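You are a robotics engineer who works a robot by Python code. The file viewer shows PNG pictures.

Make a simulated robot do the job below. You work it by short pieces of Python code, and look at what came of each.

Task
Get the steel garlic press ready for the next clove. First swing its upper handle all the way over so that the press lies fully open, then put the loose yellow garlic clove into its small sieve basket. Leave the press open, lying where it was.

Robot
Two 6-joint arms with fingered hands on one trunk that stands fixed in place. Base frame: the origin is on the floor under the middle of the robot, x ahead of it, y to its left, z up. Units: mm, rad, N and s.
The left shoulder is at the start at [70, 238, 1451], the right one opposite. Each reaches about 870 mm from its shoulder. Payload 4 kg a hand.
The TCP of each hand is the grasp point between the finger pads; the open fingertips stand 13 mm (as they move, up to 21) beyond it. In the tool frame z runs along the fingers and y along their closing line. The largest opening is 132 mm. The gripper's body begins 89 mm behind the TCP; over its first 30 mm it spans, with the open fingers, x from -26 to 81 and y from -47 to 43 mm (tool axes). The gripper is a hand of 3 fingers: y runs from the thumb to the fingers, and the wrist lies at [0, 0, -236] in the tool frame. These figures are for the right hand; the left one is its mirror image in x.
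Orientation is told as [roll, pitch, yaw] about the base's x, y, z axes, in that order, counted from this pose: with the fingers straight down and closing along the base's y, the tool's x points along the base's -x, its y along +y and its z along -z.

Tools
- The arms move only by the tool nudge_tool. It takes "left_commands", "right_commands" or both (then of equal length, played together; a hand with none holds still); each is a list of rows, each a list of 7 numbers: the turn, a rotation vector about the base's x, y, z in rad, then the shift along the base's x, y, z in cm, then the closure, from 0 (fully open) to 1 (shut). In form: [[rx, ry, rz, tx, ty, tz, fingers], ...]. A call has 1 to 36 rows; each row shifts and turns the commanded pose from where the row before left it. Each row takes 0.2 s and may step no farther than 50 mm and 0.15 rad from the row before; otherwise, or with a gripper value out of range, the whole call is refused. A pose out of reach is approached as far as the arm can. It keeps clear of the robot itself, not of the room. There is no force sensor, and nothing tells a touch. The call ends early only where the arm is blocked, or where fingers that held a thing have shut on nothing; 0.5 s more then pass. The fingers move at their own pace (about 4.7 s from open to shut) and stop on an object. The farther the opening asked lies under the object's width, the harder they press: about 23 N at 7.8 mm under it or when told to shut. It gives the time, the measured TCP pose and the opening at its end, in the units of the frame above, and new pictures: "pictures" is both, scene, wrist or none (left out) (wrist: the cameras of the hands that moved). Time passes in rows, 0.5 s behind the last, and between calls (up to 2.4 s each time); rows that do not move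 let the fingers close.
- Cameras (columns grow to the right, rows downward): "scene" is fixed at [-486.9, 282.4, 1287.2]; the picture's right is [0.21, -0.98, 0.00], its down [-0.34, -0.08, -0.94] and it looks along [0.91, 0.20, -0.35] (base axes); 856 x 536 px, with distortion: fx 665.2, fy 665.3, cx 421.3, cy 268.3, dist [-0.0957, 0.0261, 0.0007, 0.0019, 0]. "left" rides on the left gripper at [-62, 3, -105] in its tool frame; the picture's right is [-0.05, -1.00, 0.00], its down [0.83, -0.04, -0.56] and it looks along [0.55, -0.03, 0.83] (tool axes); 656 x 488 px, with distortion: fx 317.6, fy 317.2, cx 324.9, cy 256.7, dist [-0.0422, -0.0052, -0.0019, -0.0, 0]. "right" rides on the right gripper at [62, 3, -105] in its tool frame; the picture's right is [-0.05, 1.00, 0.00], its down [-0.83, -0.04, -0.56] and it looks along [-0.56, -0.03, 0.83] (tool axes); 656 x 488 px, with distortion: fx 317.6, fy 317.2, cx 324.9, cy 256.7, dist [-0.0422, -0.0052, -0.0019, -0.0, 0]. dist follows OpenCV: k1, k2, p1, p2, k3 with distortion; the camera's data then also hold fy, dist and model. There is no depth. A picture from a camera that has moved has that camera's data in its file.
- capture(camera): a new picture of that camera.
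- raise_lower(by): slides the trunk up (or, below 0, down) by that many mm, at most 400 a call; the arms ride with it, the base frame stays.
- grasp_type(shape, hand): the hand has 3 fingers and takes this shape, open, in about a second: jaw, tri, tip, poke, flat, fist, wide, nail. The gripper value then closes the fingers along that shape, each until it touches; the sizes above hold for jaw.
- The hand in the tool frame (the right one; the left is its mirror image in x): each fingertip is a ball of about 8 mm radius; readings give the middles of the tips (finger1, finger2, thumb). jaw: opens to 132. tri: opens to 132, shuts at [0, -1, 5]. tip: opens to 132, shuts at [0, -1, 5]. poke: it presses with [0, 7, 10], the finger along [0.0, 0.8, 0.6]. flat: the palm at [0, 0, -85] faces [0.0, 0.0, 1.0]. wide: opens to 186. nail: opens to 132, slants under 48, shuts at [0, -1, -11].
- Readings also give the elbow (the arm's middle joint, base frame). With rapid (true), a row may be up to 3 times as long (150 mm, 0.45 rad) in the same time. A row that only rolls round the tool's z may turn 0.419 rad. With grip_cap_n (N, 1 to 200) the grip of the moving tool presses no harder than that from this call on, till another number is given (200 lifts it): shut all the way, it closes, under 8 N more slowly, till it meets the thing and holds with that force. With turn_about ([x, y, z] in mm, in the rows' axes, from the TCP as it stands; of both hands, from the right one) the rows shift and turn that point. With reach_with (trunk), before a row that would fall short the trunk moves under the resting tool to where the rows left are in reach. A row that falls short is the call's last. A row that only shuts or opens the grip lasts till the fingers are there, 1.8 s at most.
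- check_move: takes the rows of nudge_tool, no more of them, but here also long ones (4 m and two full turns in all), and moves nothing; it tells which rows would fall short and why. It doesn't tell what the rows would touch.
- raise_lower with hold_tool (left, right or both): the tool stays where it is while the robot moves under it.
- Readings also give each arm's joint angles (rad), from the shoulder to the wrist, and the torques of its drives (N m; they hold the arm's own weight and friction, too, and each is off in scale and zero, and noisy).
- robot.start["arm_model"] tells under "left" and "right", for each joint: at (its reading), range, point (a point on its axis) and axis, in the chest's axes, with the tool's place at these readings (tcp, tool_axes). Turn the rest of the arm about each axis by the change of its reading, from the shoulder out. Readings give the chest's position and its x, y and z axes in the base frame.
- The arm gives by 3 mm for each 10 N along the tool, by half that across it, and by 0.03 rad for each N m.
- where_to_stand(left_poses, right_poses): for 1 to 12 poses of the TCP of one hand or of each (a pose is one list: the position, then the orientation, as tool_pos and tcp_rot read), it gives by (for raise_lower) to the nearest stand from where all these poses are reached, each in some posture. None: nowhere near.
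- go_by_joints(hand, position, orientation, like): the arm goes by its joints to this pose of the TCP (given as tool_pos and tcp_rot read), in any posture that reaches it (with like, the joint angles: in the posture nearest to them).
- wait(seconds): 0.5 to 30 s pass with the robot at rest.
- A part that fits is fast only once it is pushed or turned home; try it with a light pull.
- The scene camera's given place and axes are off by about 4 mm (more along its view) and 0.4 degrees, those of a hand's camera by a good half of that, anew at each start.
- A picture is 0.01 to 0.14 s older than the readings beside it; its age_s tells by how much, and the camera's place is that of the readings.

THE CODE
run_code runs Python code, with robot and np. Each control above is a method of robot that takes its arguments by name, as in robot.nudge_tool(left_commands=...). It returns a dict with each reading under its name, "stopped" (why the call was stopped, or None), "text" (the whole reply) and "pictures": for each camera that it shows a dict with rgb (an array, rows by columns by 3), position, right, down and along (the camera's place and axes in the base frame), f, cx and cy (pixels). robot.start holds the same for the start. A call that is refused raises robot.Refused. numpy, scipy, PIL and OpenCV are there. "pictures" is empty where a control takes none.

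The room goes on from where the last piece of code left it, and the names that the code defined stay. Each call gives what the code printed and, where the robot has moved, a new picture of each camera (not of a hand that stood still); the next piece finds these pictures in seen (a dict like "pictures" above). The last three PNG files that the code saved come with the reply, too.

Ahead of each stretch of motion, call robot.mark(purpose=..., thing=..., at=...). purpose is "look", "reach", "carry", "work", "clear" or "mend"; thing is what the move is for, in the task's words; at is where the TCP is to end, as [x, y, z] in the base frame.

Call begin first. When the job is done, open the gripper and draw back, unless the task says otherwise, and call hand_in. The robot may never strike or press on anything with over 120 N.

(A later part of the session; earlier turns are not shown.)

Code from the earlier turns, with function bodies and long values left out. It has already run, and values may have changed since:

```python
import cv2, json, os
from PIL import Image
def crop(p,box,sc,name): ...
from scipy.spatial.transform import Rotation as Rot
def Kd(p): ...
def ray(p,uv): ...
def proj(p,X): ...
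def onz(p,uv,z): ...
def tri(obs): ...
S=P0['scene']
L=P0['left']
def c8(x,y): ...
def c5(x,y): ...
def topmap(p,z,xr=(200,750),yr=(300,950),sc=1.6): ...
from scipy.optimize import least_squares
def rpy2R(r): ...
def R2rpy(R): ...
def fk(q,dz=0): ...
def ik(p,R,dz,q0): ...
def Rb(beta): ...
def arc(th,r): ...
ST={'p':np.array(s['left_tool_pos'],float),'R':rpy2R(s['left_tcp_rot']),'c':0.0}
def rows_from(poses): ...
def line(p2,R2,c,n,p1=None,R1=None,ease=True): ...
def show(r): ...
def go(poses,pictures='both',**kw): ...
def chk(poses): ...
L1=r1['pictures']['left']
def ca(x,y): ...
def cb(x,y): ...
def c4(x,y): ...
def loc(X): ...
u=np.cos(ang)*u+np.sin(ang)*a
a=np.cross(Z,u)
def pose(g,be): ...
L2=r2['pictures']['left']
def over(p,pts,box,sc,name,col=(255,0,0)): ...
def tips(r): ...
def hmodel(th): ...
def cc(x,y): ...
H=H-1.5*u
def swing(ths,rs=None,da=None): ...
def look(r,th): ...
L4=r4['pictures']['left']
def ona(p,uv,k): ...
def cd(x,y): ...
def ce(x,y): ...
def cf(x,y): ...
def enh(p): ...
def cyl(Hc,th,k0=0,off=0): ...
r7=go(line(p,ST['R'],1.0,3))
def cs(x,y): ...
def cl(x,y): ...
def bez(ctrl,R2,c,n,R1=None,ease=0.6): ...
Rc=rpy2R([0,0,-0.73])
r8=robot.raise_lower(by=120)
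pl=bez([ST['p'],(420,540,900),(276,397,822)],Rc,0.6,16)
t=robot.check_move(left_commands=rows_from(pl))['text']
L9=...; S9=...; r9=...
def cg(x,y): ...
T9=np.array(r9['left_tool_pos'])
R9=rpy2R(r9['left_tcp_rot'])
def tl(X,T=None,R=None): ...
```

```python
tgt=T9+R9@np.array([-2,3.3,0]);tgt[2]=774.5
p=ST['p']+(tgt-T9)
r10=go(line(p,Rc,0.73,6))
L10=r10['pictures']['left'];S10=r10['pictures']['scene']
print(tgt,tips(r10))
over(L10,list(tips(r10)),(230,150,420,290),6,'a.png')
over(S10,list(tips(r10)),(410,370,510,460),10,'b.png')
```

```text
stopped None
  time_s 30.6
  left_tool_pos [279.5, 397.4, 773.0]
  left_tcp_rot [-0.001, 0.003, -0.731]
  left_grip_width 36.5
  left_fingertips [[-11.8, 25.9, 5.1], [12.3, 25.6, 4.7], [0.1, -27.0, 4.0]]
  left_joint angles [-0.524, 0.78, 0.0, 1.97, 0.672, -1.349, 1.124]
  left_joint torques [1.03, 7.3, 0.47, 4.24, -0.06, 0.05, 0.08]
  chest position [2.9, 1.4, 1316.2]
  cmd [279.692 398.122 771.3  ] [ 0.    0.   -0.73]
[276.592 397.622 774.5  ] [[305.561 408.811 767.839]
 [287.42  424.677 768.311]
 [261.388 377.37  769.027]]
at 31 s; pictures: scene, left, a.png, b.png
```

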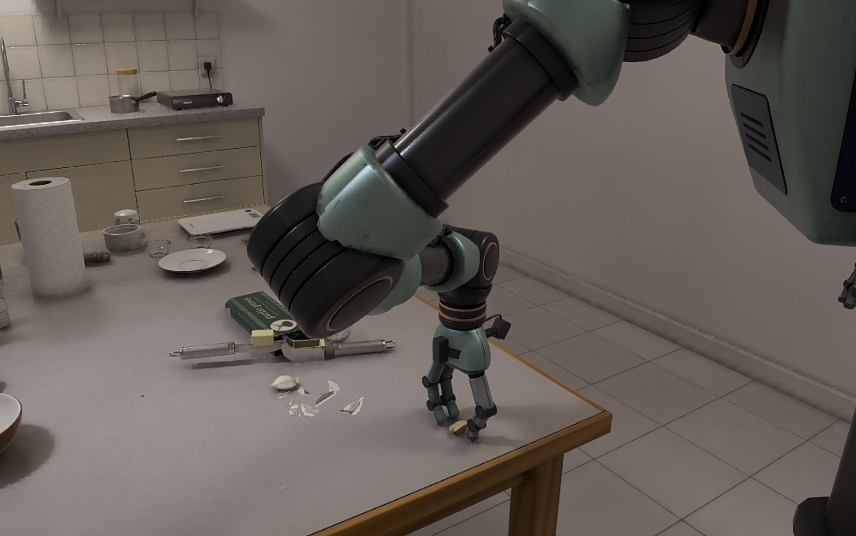

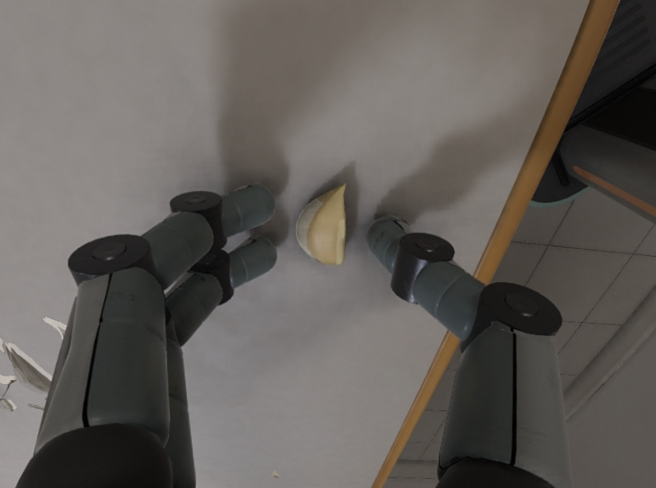

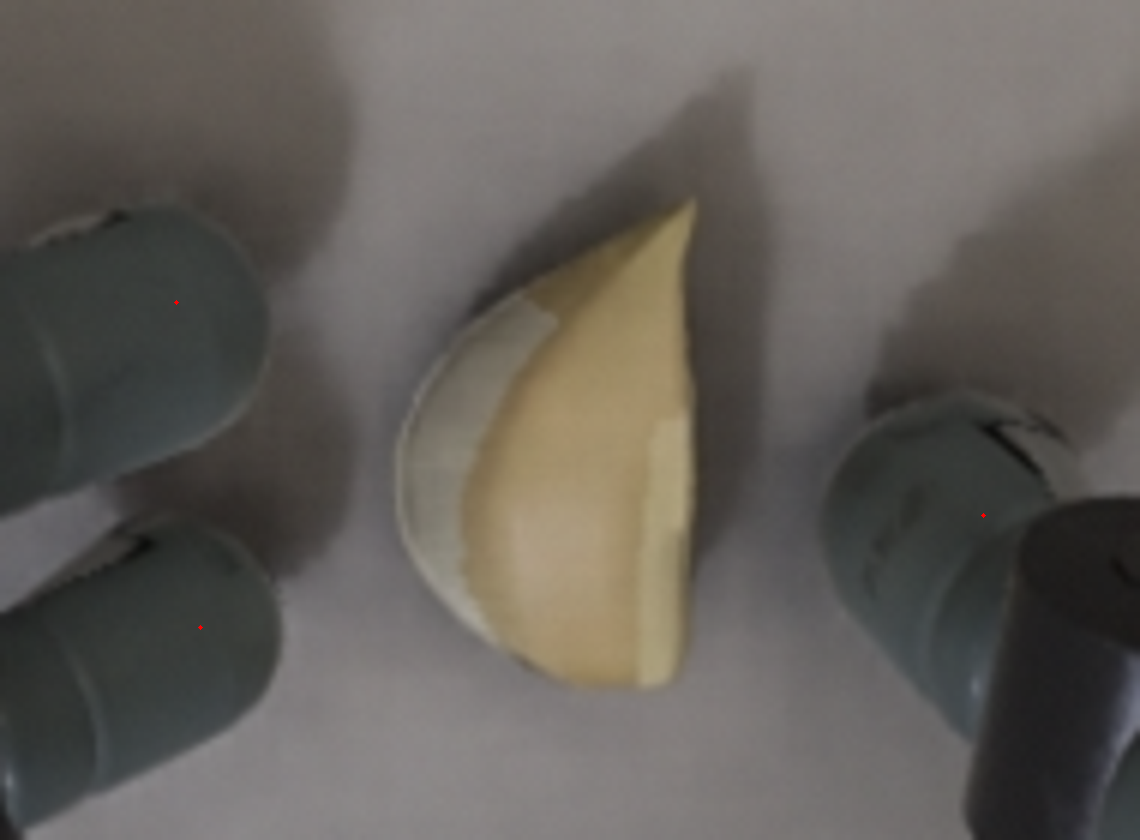

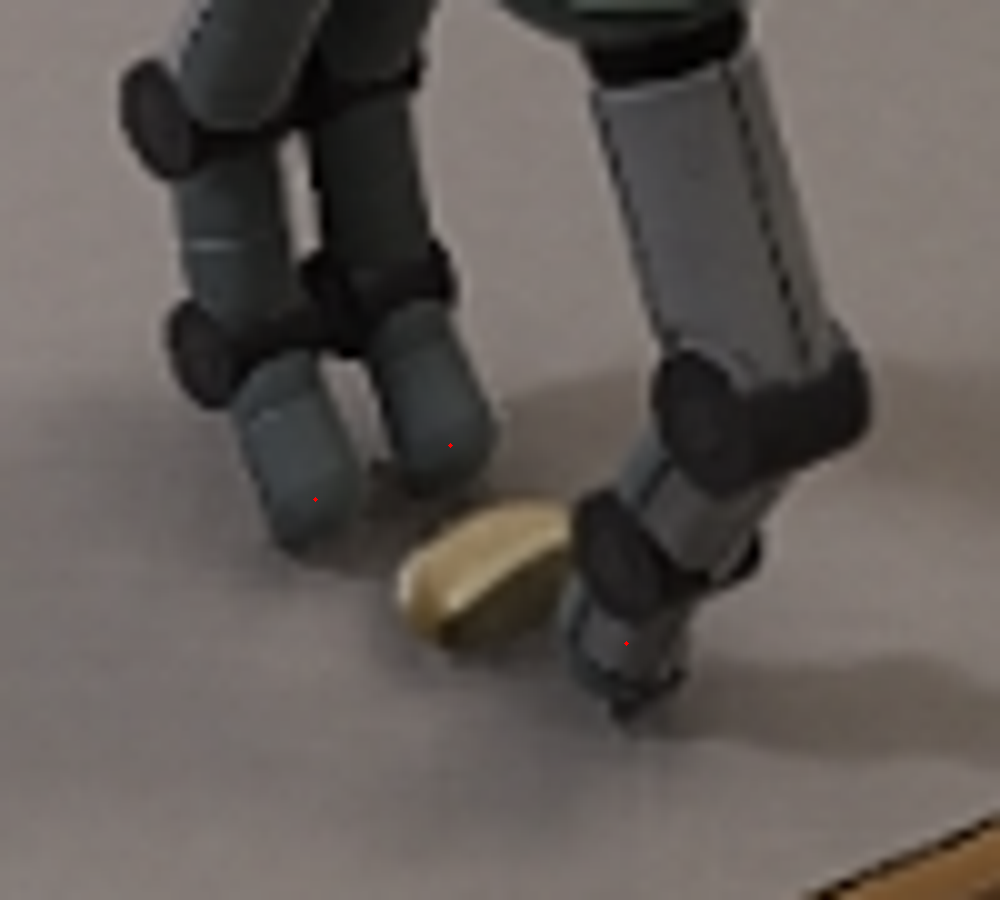

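```python
r11=go([(ST['p'],ST['R'],1.0)],grip_cap_n=4)
L11=r11['pictures']['left'];S11=r11['pictures']['scene']
over(L11,list(tips(r11)),(230,150,420,290),6,'a.png')
over(S11,list(tips(r11)),(410,370,510,460),10,'b.png')
```

```text
stopped None
  time_s 32.4
  left_tool_pos [279.3, 397.5, 773.3]
  left_tcp_rot [-0.001, 0.003, -0.731]
  left_grip_width 10.8
  left_fingertips [[-12.7, 14.0, 5.6], [12.0, 15.5, 5.2], [0.3, -13.2, 4.4]]
  left_joint angles [-0.525, 0.782, 0.0, 1.972, 0.672, -1.347, 1.126]
  left_joint torques [0.63, 7.61, 0.57, 4.17, -0.07, 0.02, 0.11]
  chest position [2.9, 1.3, 1316.2]
  cmd [279.692 398.122 771.3  ] [ 0.    0.   -0.73]
at 32 s; pictures: scene, left, a.png, b.png
```

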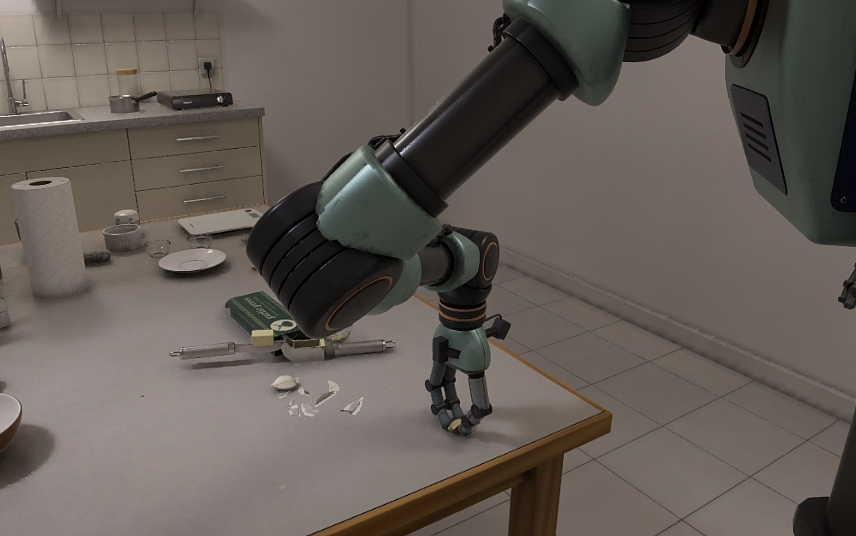

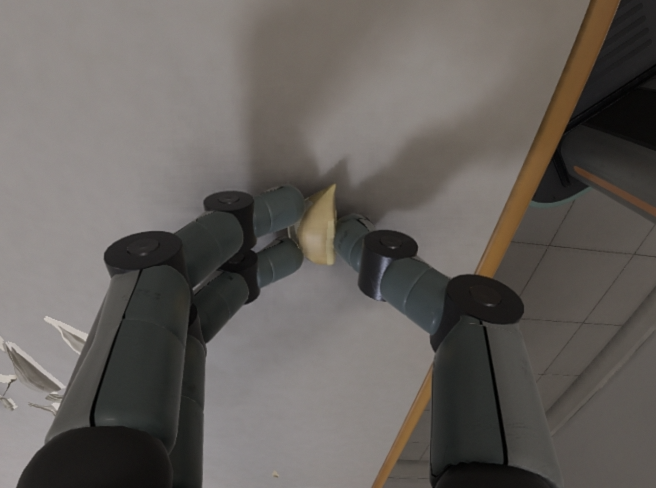

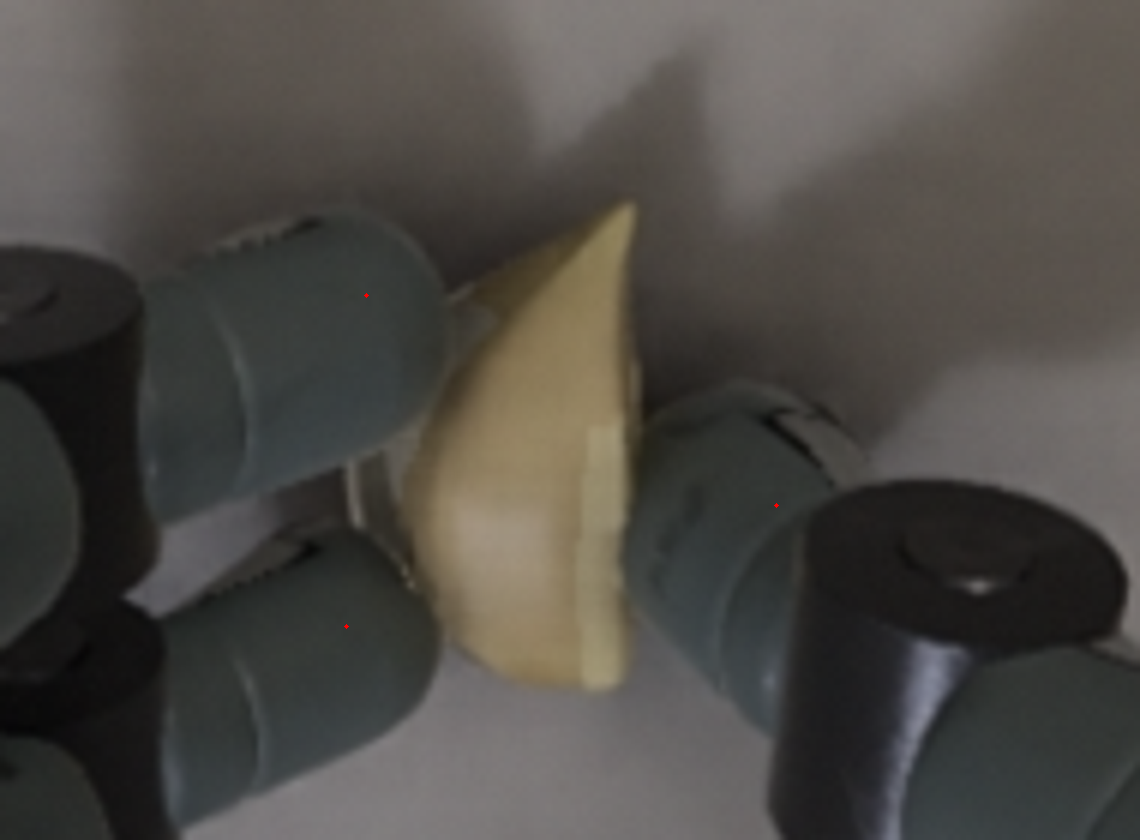

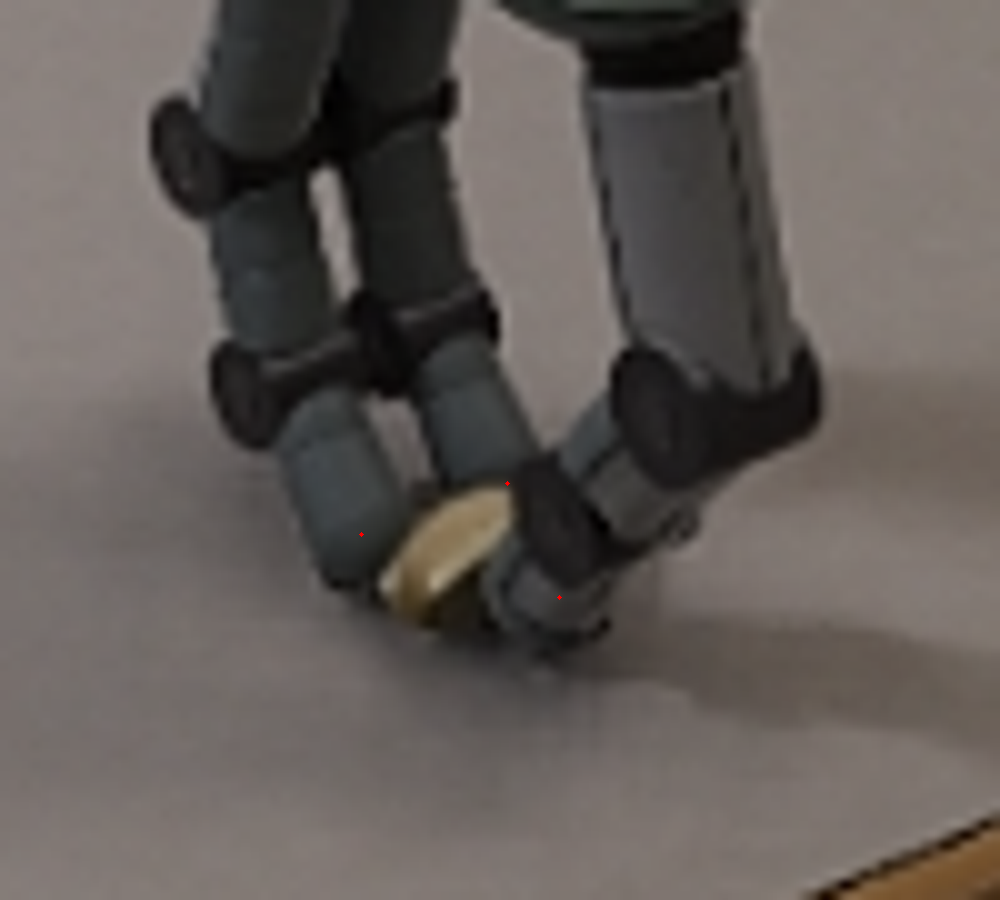

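```python
robot.mark(purpose='carry',thing='yellow garlic clove',at=[433.0,674.0,798.0])
r12=go([(ST['p']+[0,0,d],ST['R'],1.0) for d in (3,8,15,22)])
L12=r12['pictures']['left'];S12=r12['pictures']['scene']
over(L12,list(tips(r12)),(230,150,420,290),6,'a.png')
over(S12,list(tips(r12)),(410,370,510,460),10,'b.png')
```

```text
stopped None
  time_s 33.7
  left_tool_pos [279.2, 398.1, 796.0]
  left_tcp_rot [0.0, 0.001, -0.729]
  left_grip_width 9.0
  left_fingertips [[-11.9, 12.3, 4.1], [12.2, 12.8, 4.2], [-0.2, -11.2, 3.2]]
  left_joint angles [-0.553, 0.878, 0.0, 2.033, 0.735, -1.34, 1.201]
  left_joint torques [1.33, 8.02, 0.41, 4.58, 0.11, 0.05, 0.11]
  chest position [3.1, 1.6, 1316.2]
  cmd [279.692 398.122 793.3  ] [ 0.    0.   -0.73]
at 34 s; pictures: scene, left, a.png, b.png
```

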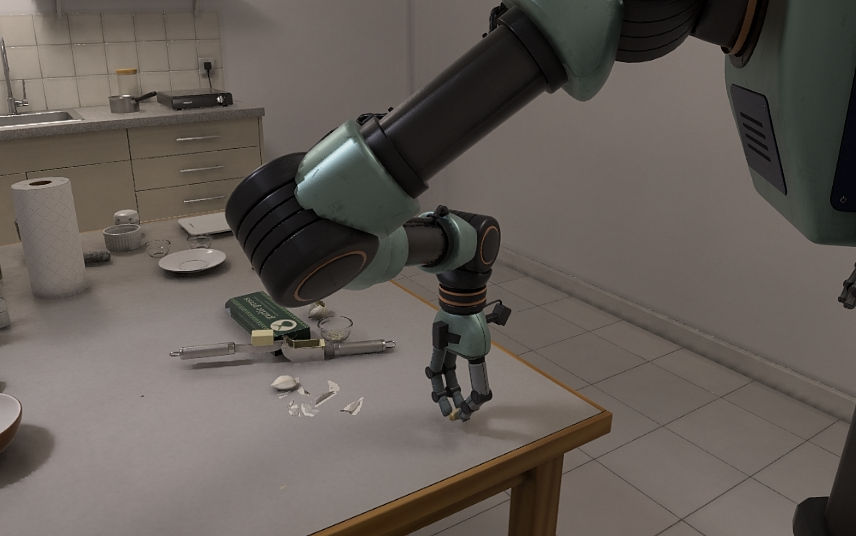

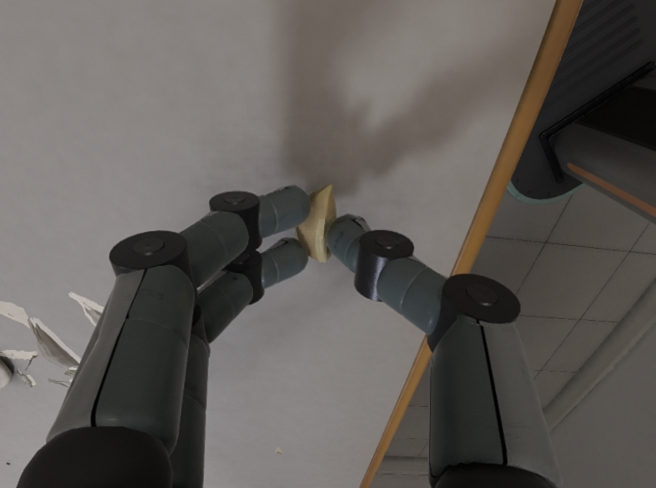

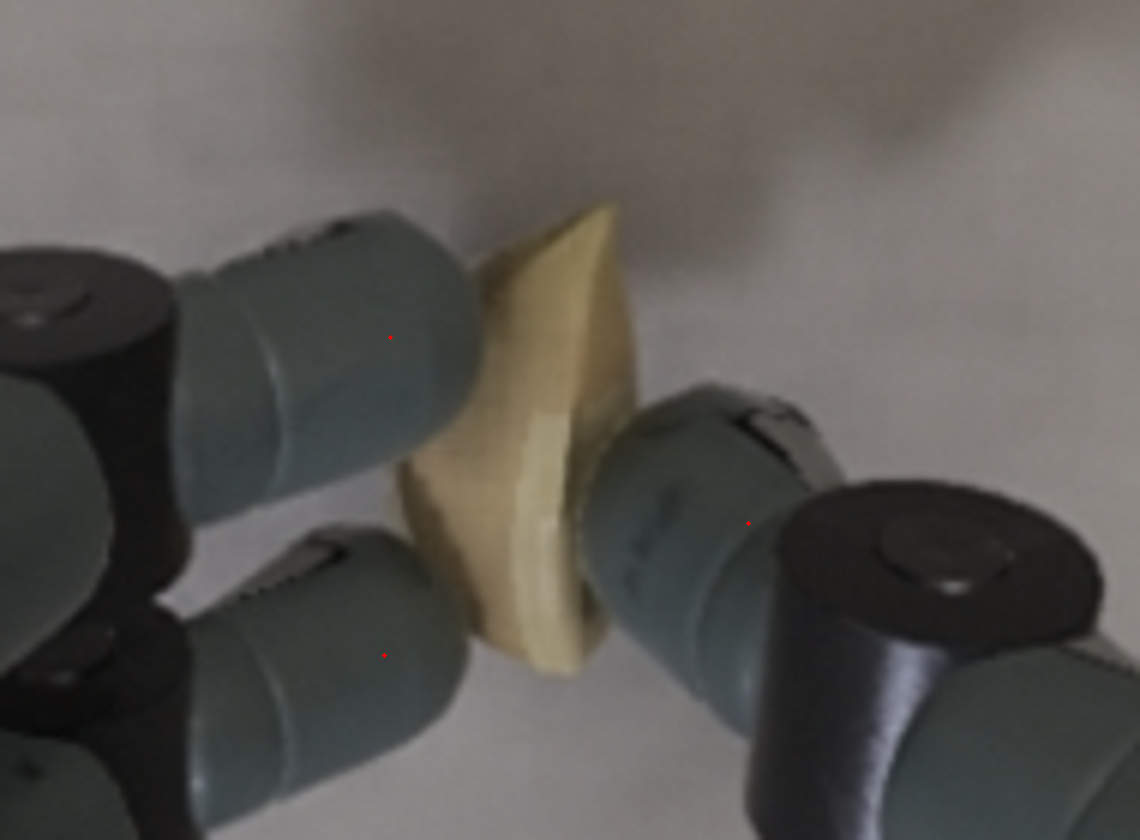

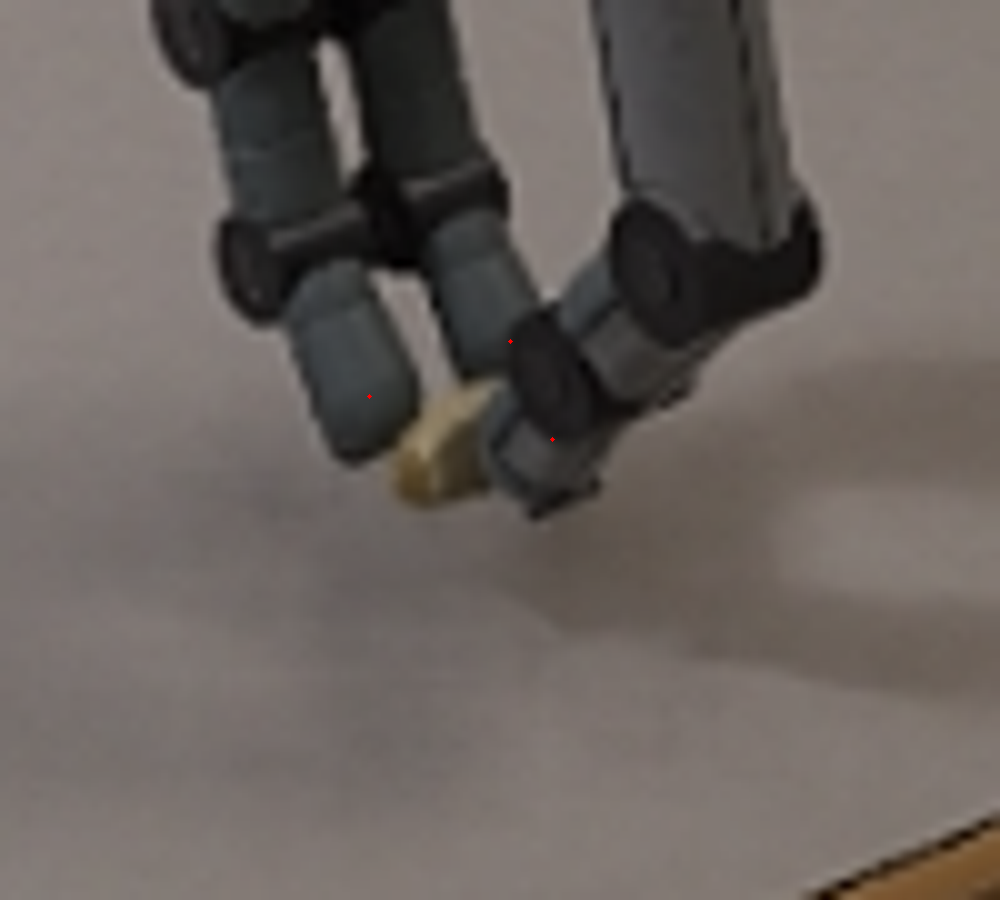

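```python
r=robot.wait(seconds=1.0);show(r)
L13=robot.capture(camera='left')['pictures']['left'];S13=robot.capture(camera='scene')['pictures']['scene']
over(L13,list(tips(r)),(230,150,420,290),6,'a.png')
over(S13,list(tips(r)),(410,370,510,460),10,'b.png')
```

```text
stopped None
  time_s 34.7
  left_tool_pos [279.0, 398.1, 795.8]
  left_tcp_rot [0.0, 0.001, -0.729]
  left_grip_width 9.0
  left_fingertips [[-11.9, 12.3, 4.1], [12.2, 12.8, 4.2], [-0.2, -11.2, 3.2]]
  left_joint angles [-0.553, 0.878, 0.0, 2.032, 0.735, -1.34, 1.201]
  left_joint torques [1.94, 7.55, 0.58, 4.42, 0.02, -0.03, 0.08]
  chest position [3.0, 1.6, 1316.2]
  cmd [279.692 398.122 793.3  ] [ 0.    0.   -0.73]
at 35 s; pictures: scene, a.png, b.png
```

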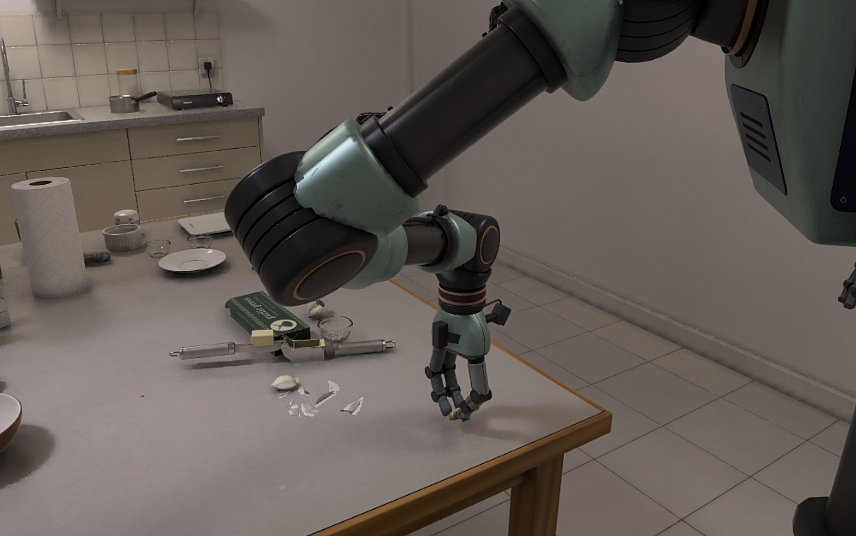

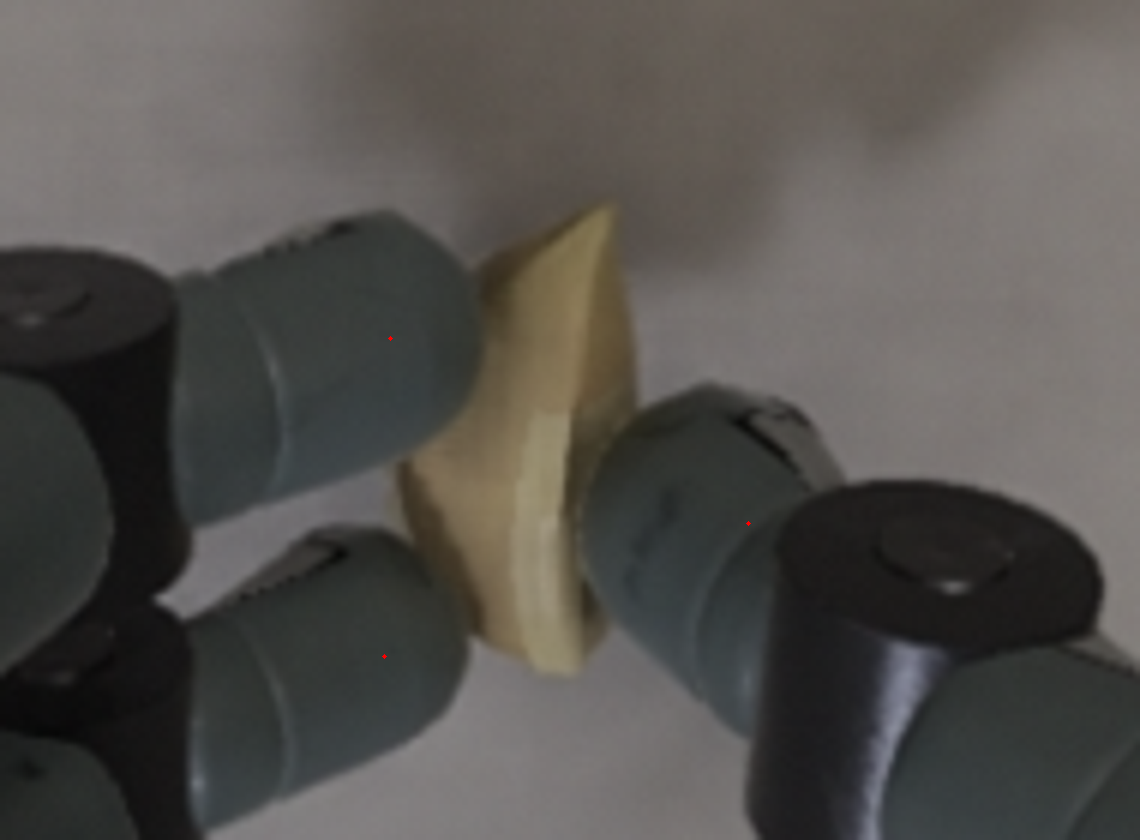

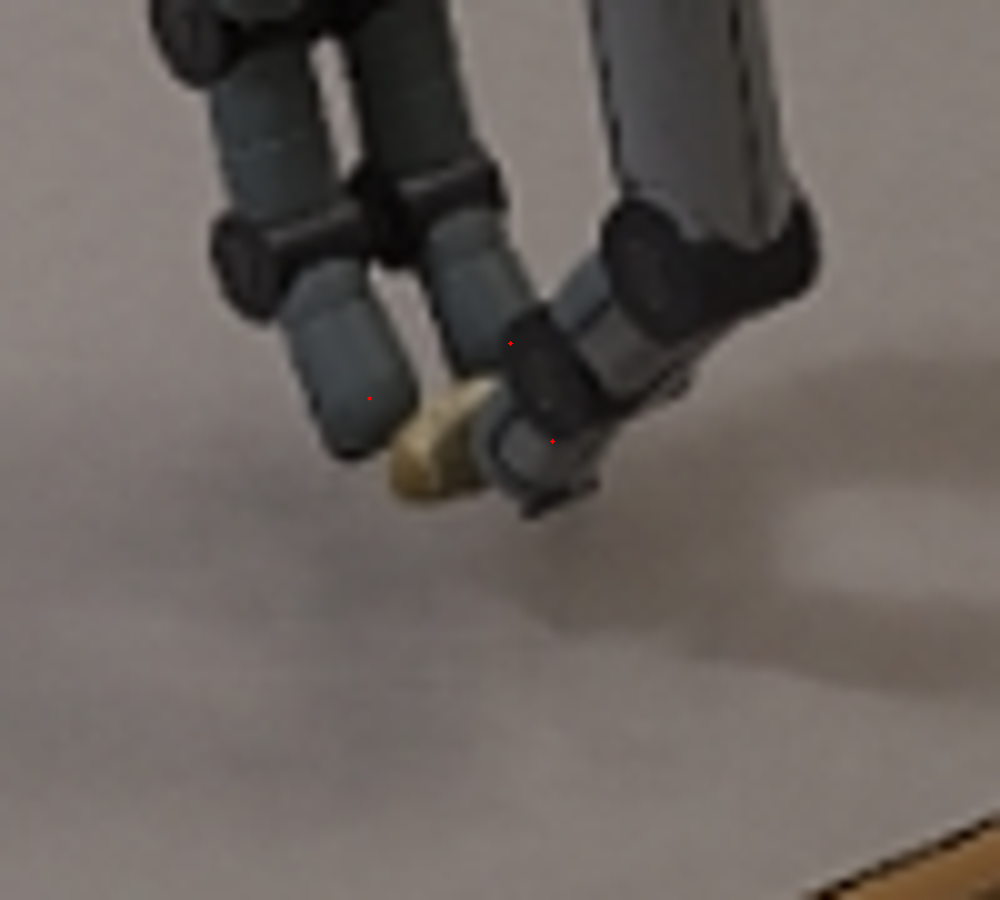

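```python
hv=H+26*u+0*a;hv[2]=856
pl=bez([ST['p'],(365,535,838),hv],Rb(90),1.0,16,ease=0.85)
t=robot.check_move(left_commands=rows_from(pl))['text'];print(t)
if t.startswith('every row'):
    r14=go(pl)
    L14=r14['pictures']['left'];S14=r14['pictures']['scene']
    over(L14,[],(260,90,400,280),5.5,'a.png')
    over(S14,list(tips(r14)),(240,270,360,375),9,'b.png')
```

```text
every row is in reach
left fingertips at the last pose, as now bent (base frame): [[444.0, 679.0, 853.0], [435.0, 701.0, 853.0], [418.0, 680.0, 855.0]]
stopped None
  time_s 39.0
  left_tool_pos [428.1, 684.9, 857.7]
  left_tcp_rot [0.0, 0.006, -1.161]
  left_grip_width 6.4
  left_fingertips [[-12.0, 11.5, 4.3], [12.1, 10.0, 3.9], [0.5, -10.7, 3.7]]
  left_joint angles [0.428, 0.908, 0.0, 0.789, 0.801, -1.466, -0.182]
  left_joint torques [9.57, 13.89, 0.45, 3.81, 0.0, -0.03, 0.05]
  chest position [3.6, 1.9, 1316.6]
  cmd [429.154 684.514 856.   ] [ 0.     0.    -1.162]
at 39 s; pictures: scene, left, a.png, b.png
```

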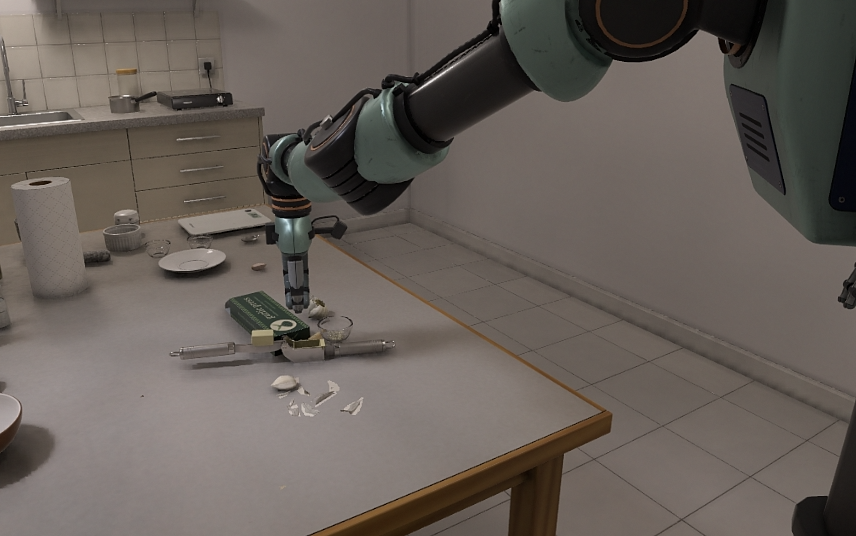

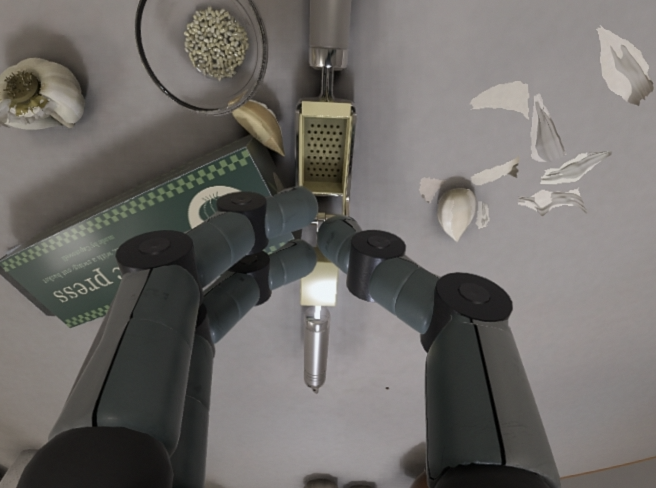

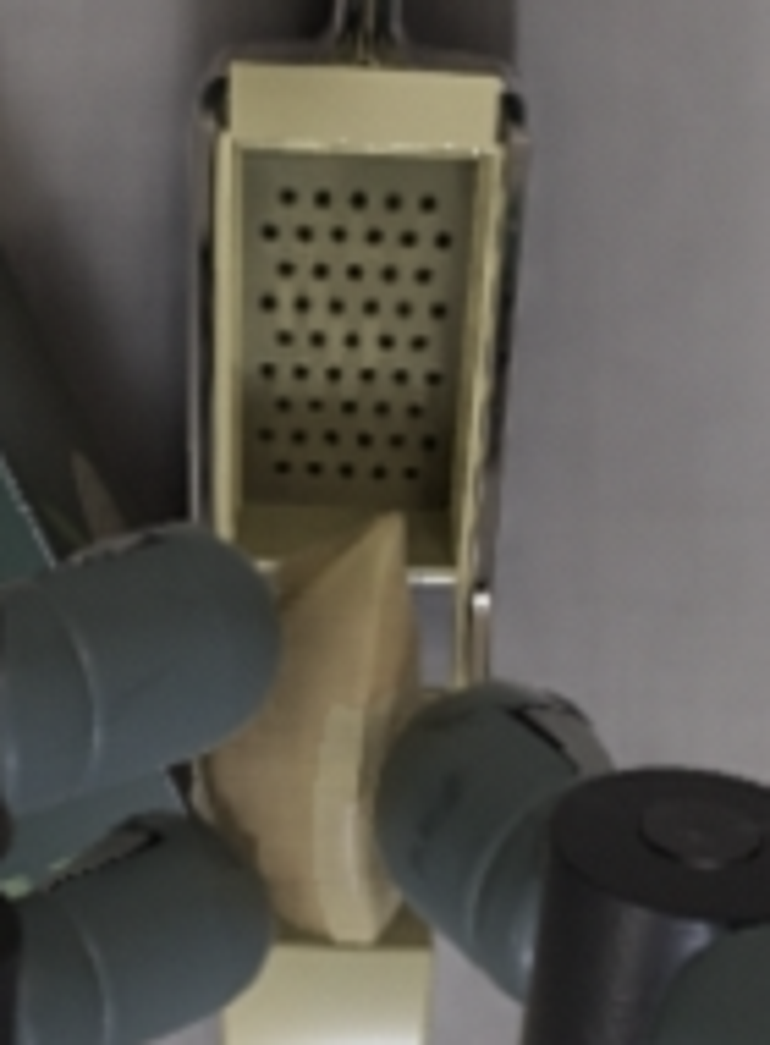

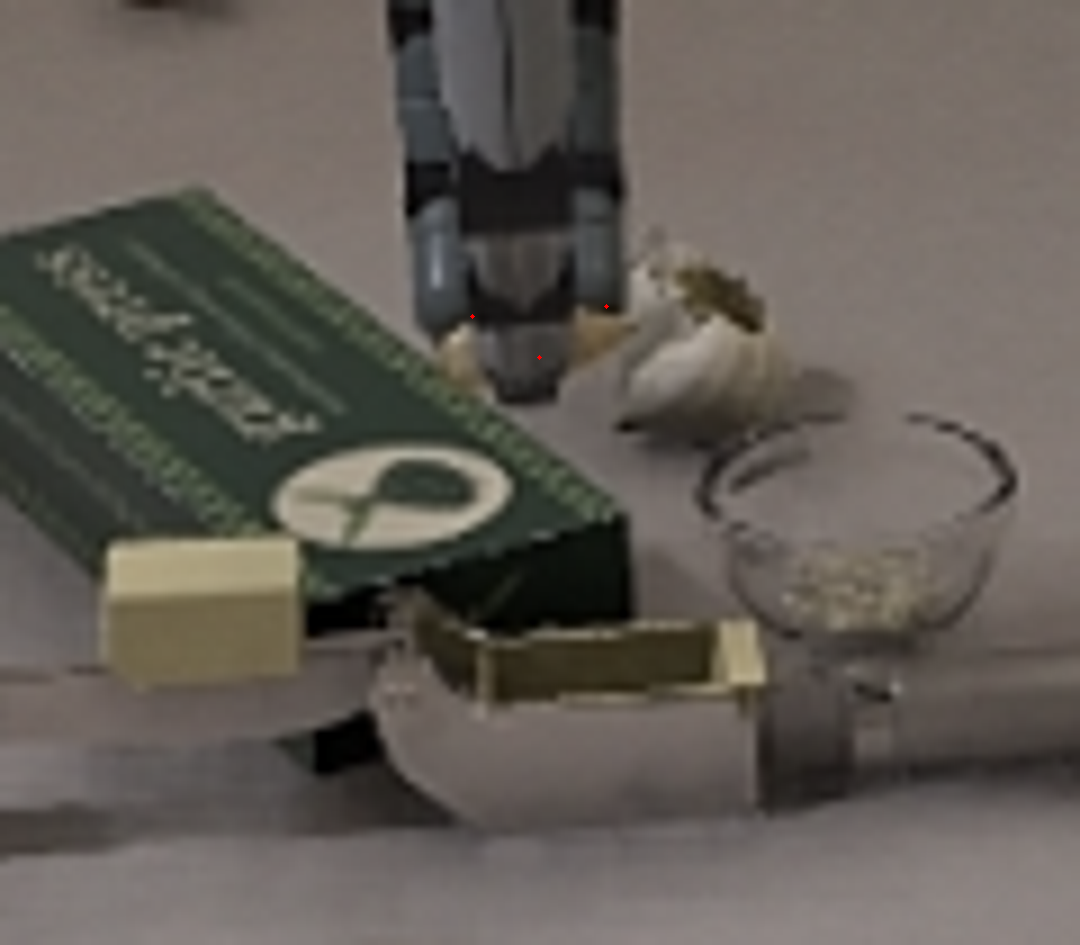

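```python
c=robot.capture(camera='left');L15=c['pictures']['left'];print(c['text'])
ims=[robot.capture(camera='left')['pictures']['left']['rgb'].astype(float) for i in range(4)]
L15=dict(L15);L15['rgb']=np.mean(ims,0)
S15=robot.capture(camera='scene')['pictures']['scene']
def br(p,g=0.7): q=dict(p);q['rgb']=255*(np.array(p['rgb'],float)/255)**g;return q
over(br(L15),[],(190,60,370,220),6,'a.png')
over(br(S15),[],(240,290,370,375),9,'b.png')
over(br(L15),[],(0,0,656,488),1.7,'c.png')
```

```text
taken
at 40 s; pictures: a.png, b.png, c.png
```

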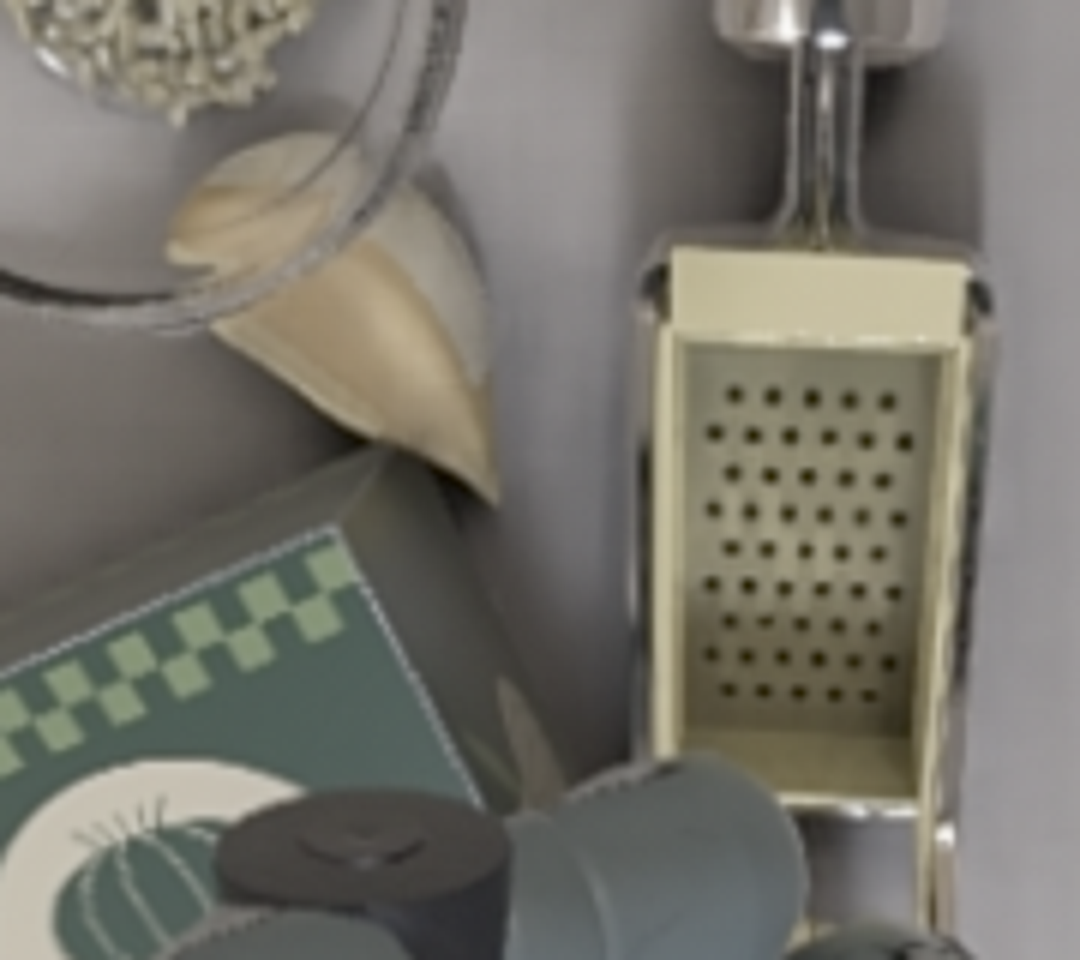

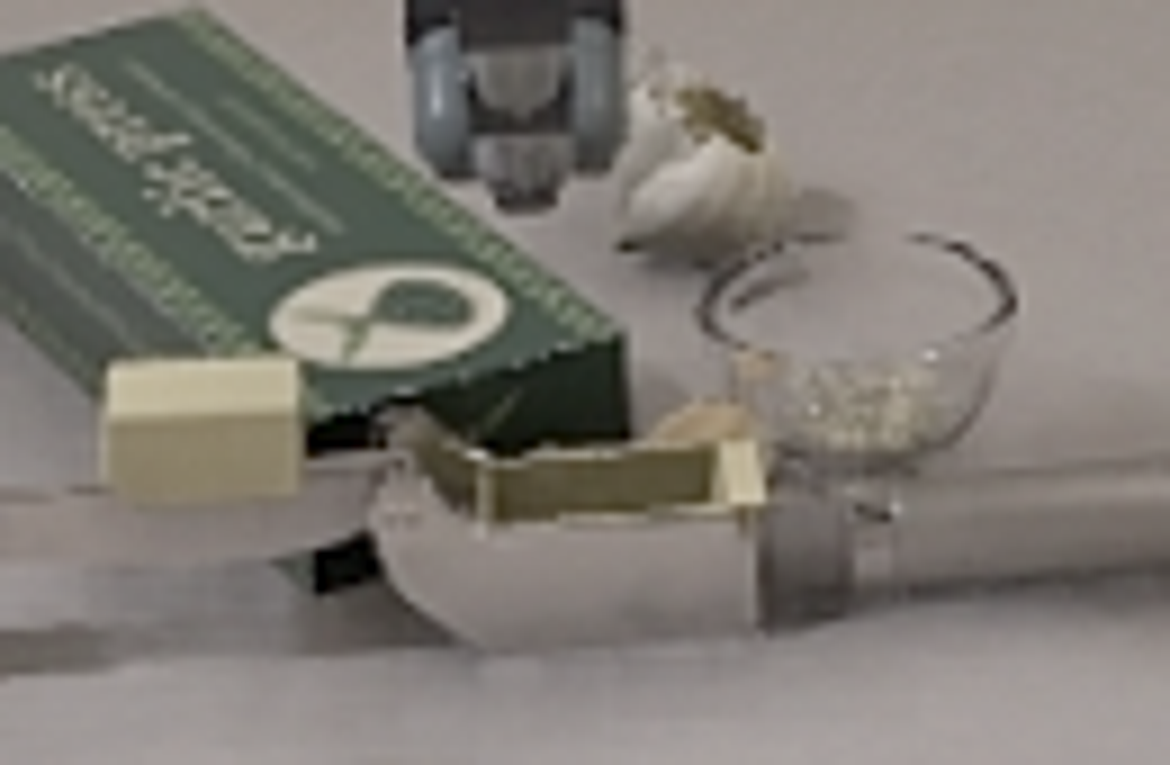

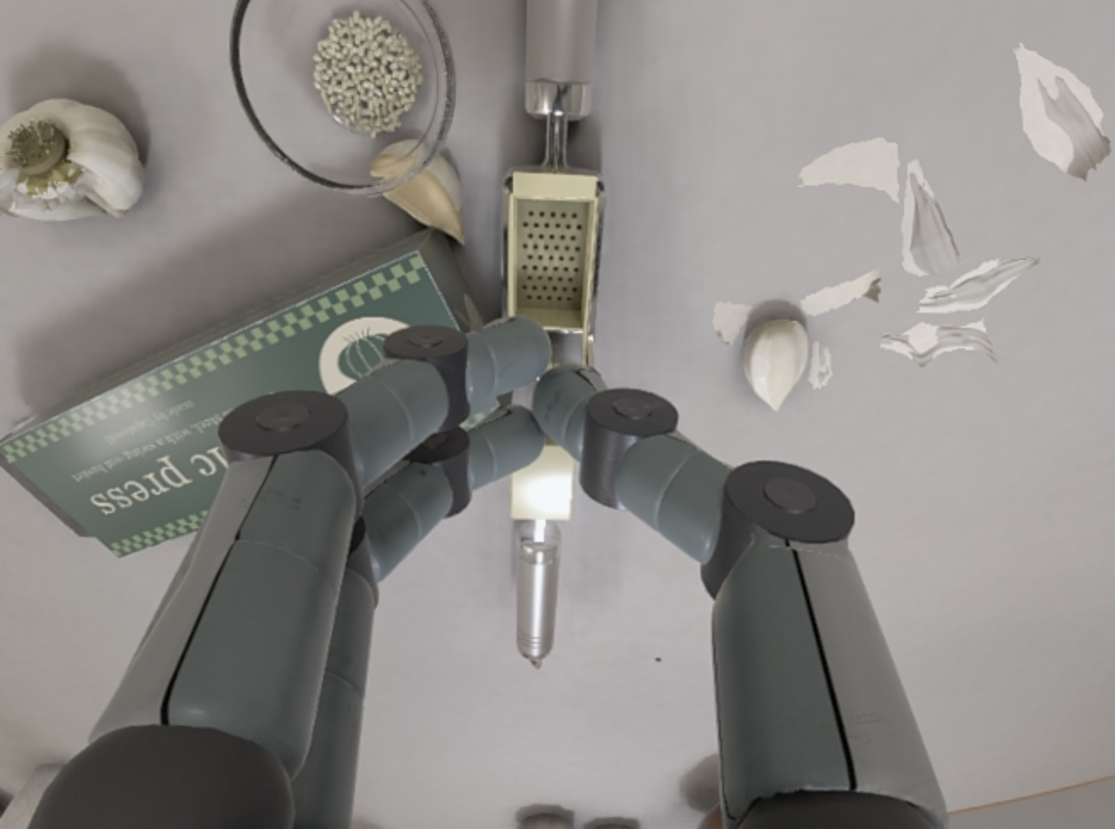

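```python
def ch(x,y): return (190+x/6-0.5,60+y/6-0.5)
def ci(x,y): return (x/1.7-0.5,y/1.7-0.5)
def cj(x,y): return (240+x/9-0.5,290+y/9-0.5)
def W(uu,aa,z): X=H+uu*u+aa*a;X[2]=z;return X
rim=[(L15,ci(*q)) for q in [(230,50),(240,105),(280,162),(350,193),(410,182),(445,140),(457,70),(440,5),(238,5)]]+[(L4,ce(*q)) for q in [(57,200),(72,140),(145,102),(240,145),(284,230),(260,305),(190,336),(100,295)]]+[(S15,cj(*q)) for q in [(697,312),(1019,300),(790,238),(920,236)]]
def f(x): return [np.hypot(*(loc(onz(p,q,x[2]))[:2]*0+np.array([(onz(p,q,x[2])-H)@u,(onz(p,q,x[2])-H)@a])-x[:2]))-x[3] for p,q in rim]
rr=least_squares(f,[80,60,790,30]);print('dish',rr.x,rr.fun)
X,e=tri([(L15,ci(368,72)),(L4,ce(190,197))]);print('seeds',loc(X),e)
X,e=tri([(L15,ch(335,525)),(L4,ce(252,388)),(S15,cj(625,335)),(L2,cc(190,817))]);print('box corner top',loc(X),e)
print('box',[loc(onz(L15,q,794.5)) for q in [ch(335,525),ci(0,445),ci(115,557),ci(200,530)]],loc(onz(L15,ch(395,445),760)))
for n,q,z in [('tip',(497,503),769),('ridge',(360,428),773),('ridge2',(215,325),771),('back1',(492,340),765),('back2',(470,250),765),('back3',(412,182),765),('edge',(430,320),770),('edge2',(370,240),770)]: print(n,loc(onz(L15,ch(*q),z)))
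for z in (783,785): print('basket rim inner',[loc(onz(L15,ch(*q),z)) for q in [(672,343),(960,352),(918,797),(660,770)]])
X,e=tri([(L15,ch(966,265)),(S15,cj(767,503))]);print('tab corner',loc(X),e)
print('holes',[loc(onz(L15,ch(*q),762)) for q in [(812,397),(799,693),(713,510),(899,518)]])
print('handles',loc(onz(L15,ci(560,5),771)),loc(onz(L15,ci(535,640),786)))
def locmap(p,z,ur=(-40,150),ar=(-40,150),sc=5):
    us=np.arange(ur[1],ur[0],-1/sc);As=np.arange(ar[1],ar[0],-1/sc)
    U,A=np.meshgrid(us,As,indexing='ij')
    P=H+U.reshape(-1,1)*u+A.reshape(-1,1)*a;P[:,2]=z
    uv=proj(p,P).reshape(U.shape+(2,)).astype(np.float32)
    im=cv2.remap(np.ascontiguousarray(p['rgb']).astype(np.uint8),uv[...,0],uv[...,1],cv2.INTER_CUBIC)
    for x in range(ur[0],ur[1]+1,10):
        for y in range(ar[0],ar[1]+1,10):
            q=(int((ar[1]-y)*sc),int((ur[1]-x)*sc));cv2.circle(im,q,1,(255,0,0),-1)
            if x%40==0 and y%40==0: cv2.putText(im,f'{x},{y}',q,0,0.45,(255,255,0))
    return im
Image.fromarray(locmap(br(L15),768)).save('a.png')
Image.fromarray(locmap(br(L4),775,(-100,220),(-60,260),3)).save('b.png')
```

```text
dish [ 86.236  58.005 792.981  30.477] [-0.587 -0.087 -0.348 -1.263 -0.405 -0.195  0.552  1.512 -0.905 -0.069  0.958  1.369  0.266 -0.329 -1.689 -1.043 -0.709  3.344 -1.808  3.015 -1.579]
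seeds [ 87.8  58.3 768.1] [array([-0.3,  0. ]), array([ 0.2, -0. ])]
box corner top [ 40.4  40.7 795.7] [array([-0. ,  2.7]), array([-0.5,  1.3]), array([1.3, 0.7]), array([-0.4,  0.5])]
box [array([ 41.4,  40.9, 794.5]), array([-41.4, 219.4, 794.5]), array([-103.6,  195.5,  794.5]), array([-82.9, 147.9, 794.5])] [ 40.3  42.  760. ]
tip [ 37.3  30.4 769. ]
ridge [ 44.8  42.7 773. ]
ridge2 [ 53.2  56.2 771. ]
back1 [ 51.8  30.9 765. ]
back2 [ 59.8  32.7 765. ]
back3 [ 65.5  37.9 765. ]
edge [ 54.3  36.  770. ]
edge2 [ 61.   41.2 770. ]
basket rim inner [array([ 55.6,  12.3, 783. ]), array([ 56.2, -13.2, 783. ]), array([ 14. , -12.9, 783. ]), array([ 15.5,  13.1, 783. ])]
basket rim inner [array([ 56. ,  12.2, 785. ]), array([ 56.5, -13.1, 785. ]), array([ 14.8, -12.7, 785. ]), array([ 16.3,  12.9, 785. ])]
tab corner [ 62.6 -12.7 786.1] [array([-0.4,  2.5]), array([0.7, 0.1])]
holes [array([ 47.4,  -0.5, 762. ]), array([ 16.7,  -0.7, 762. ]), array([ 35.8,   9.1, 762. ]), array([ 35.9, -10.1, 762. ])]
handles [106.7   0.5 771. ] [-163.6   -1.5  786. ]
at 40 s; pictures: a.png, b.png
```

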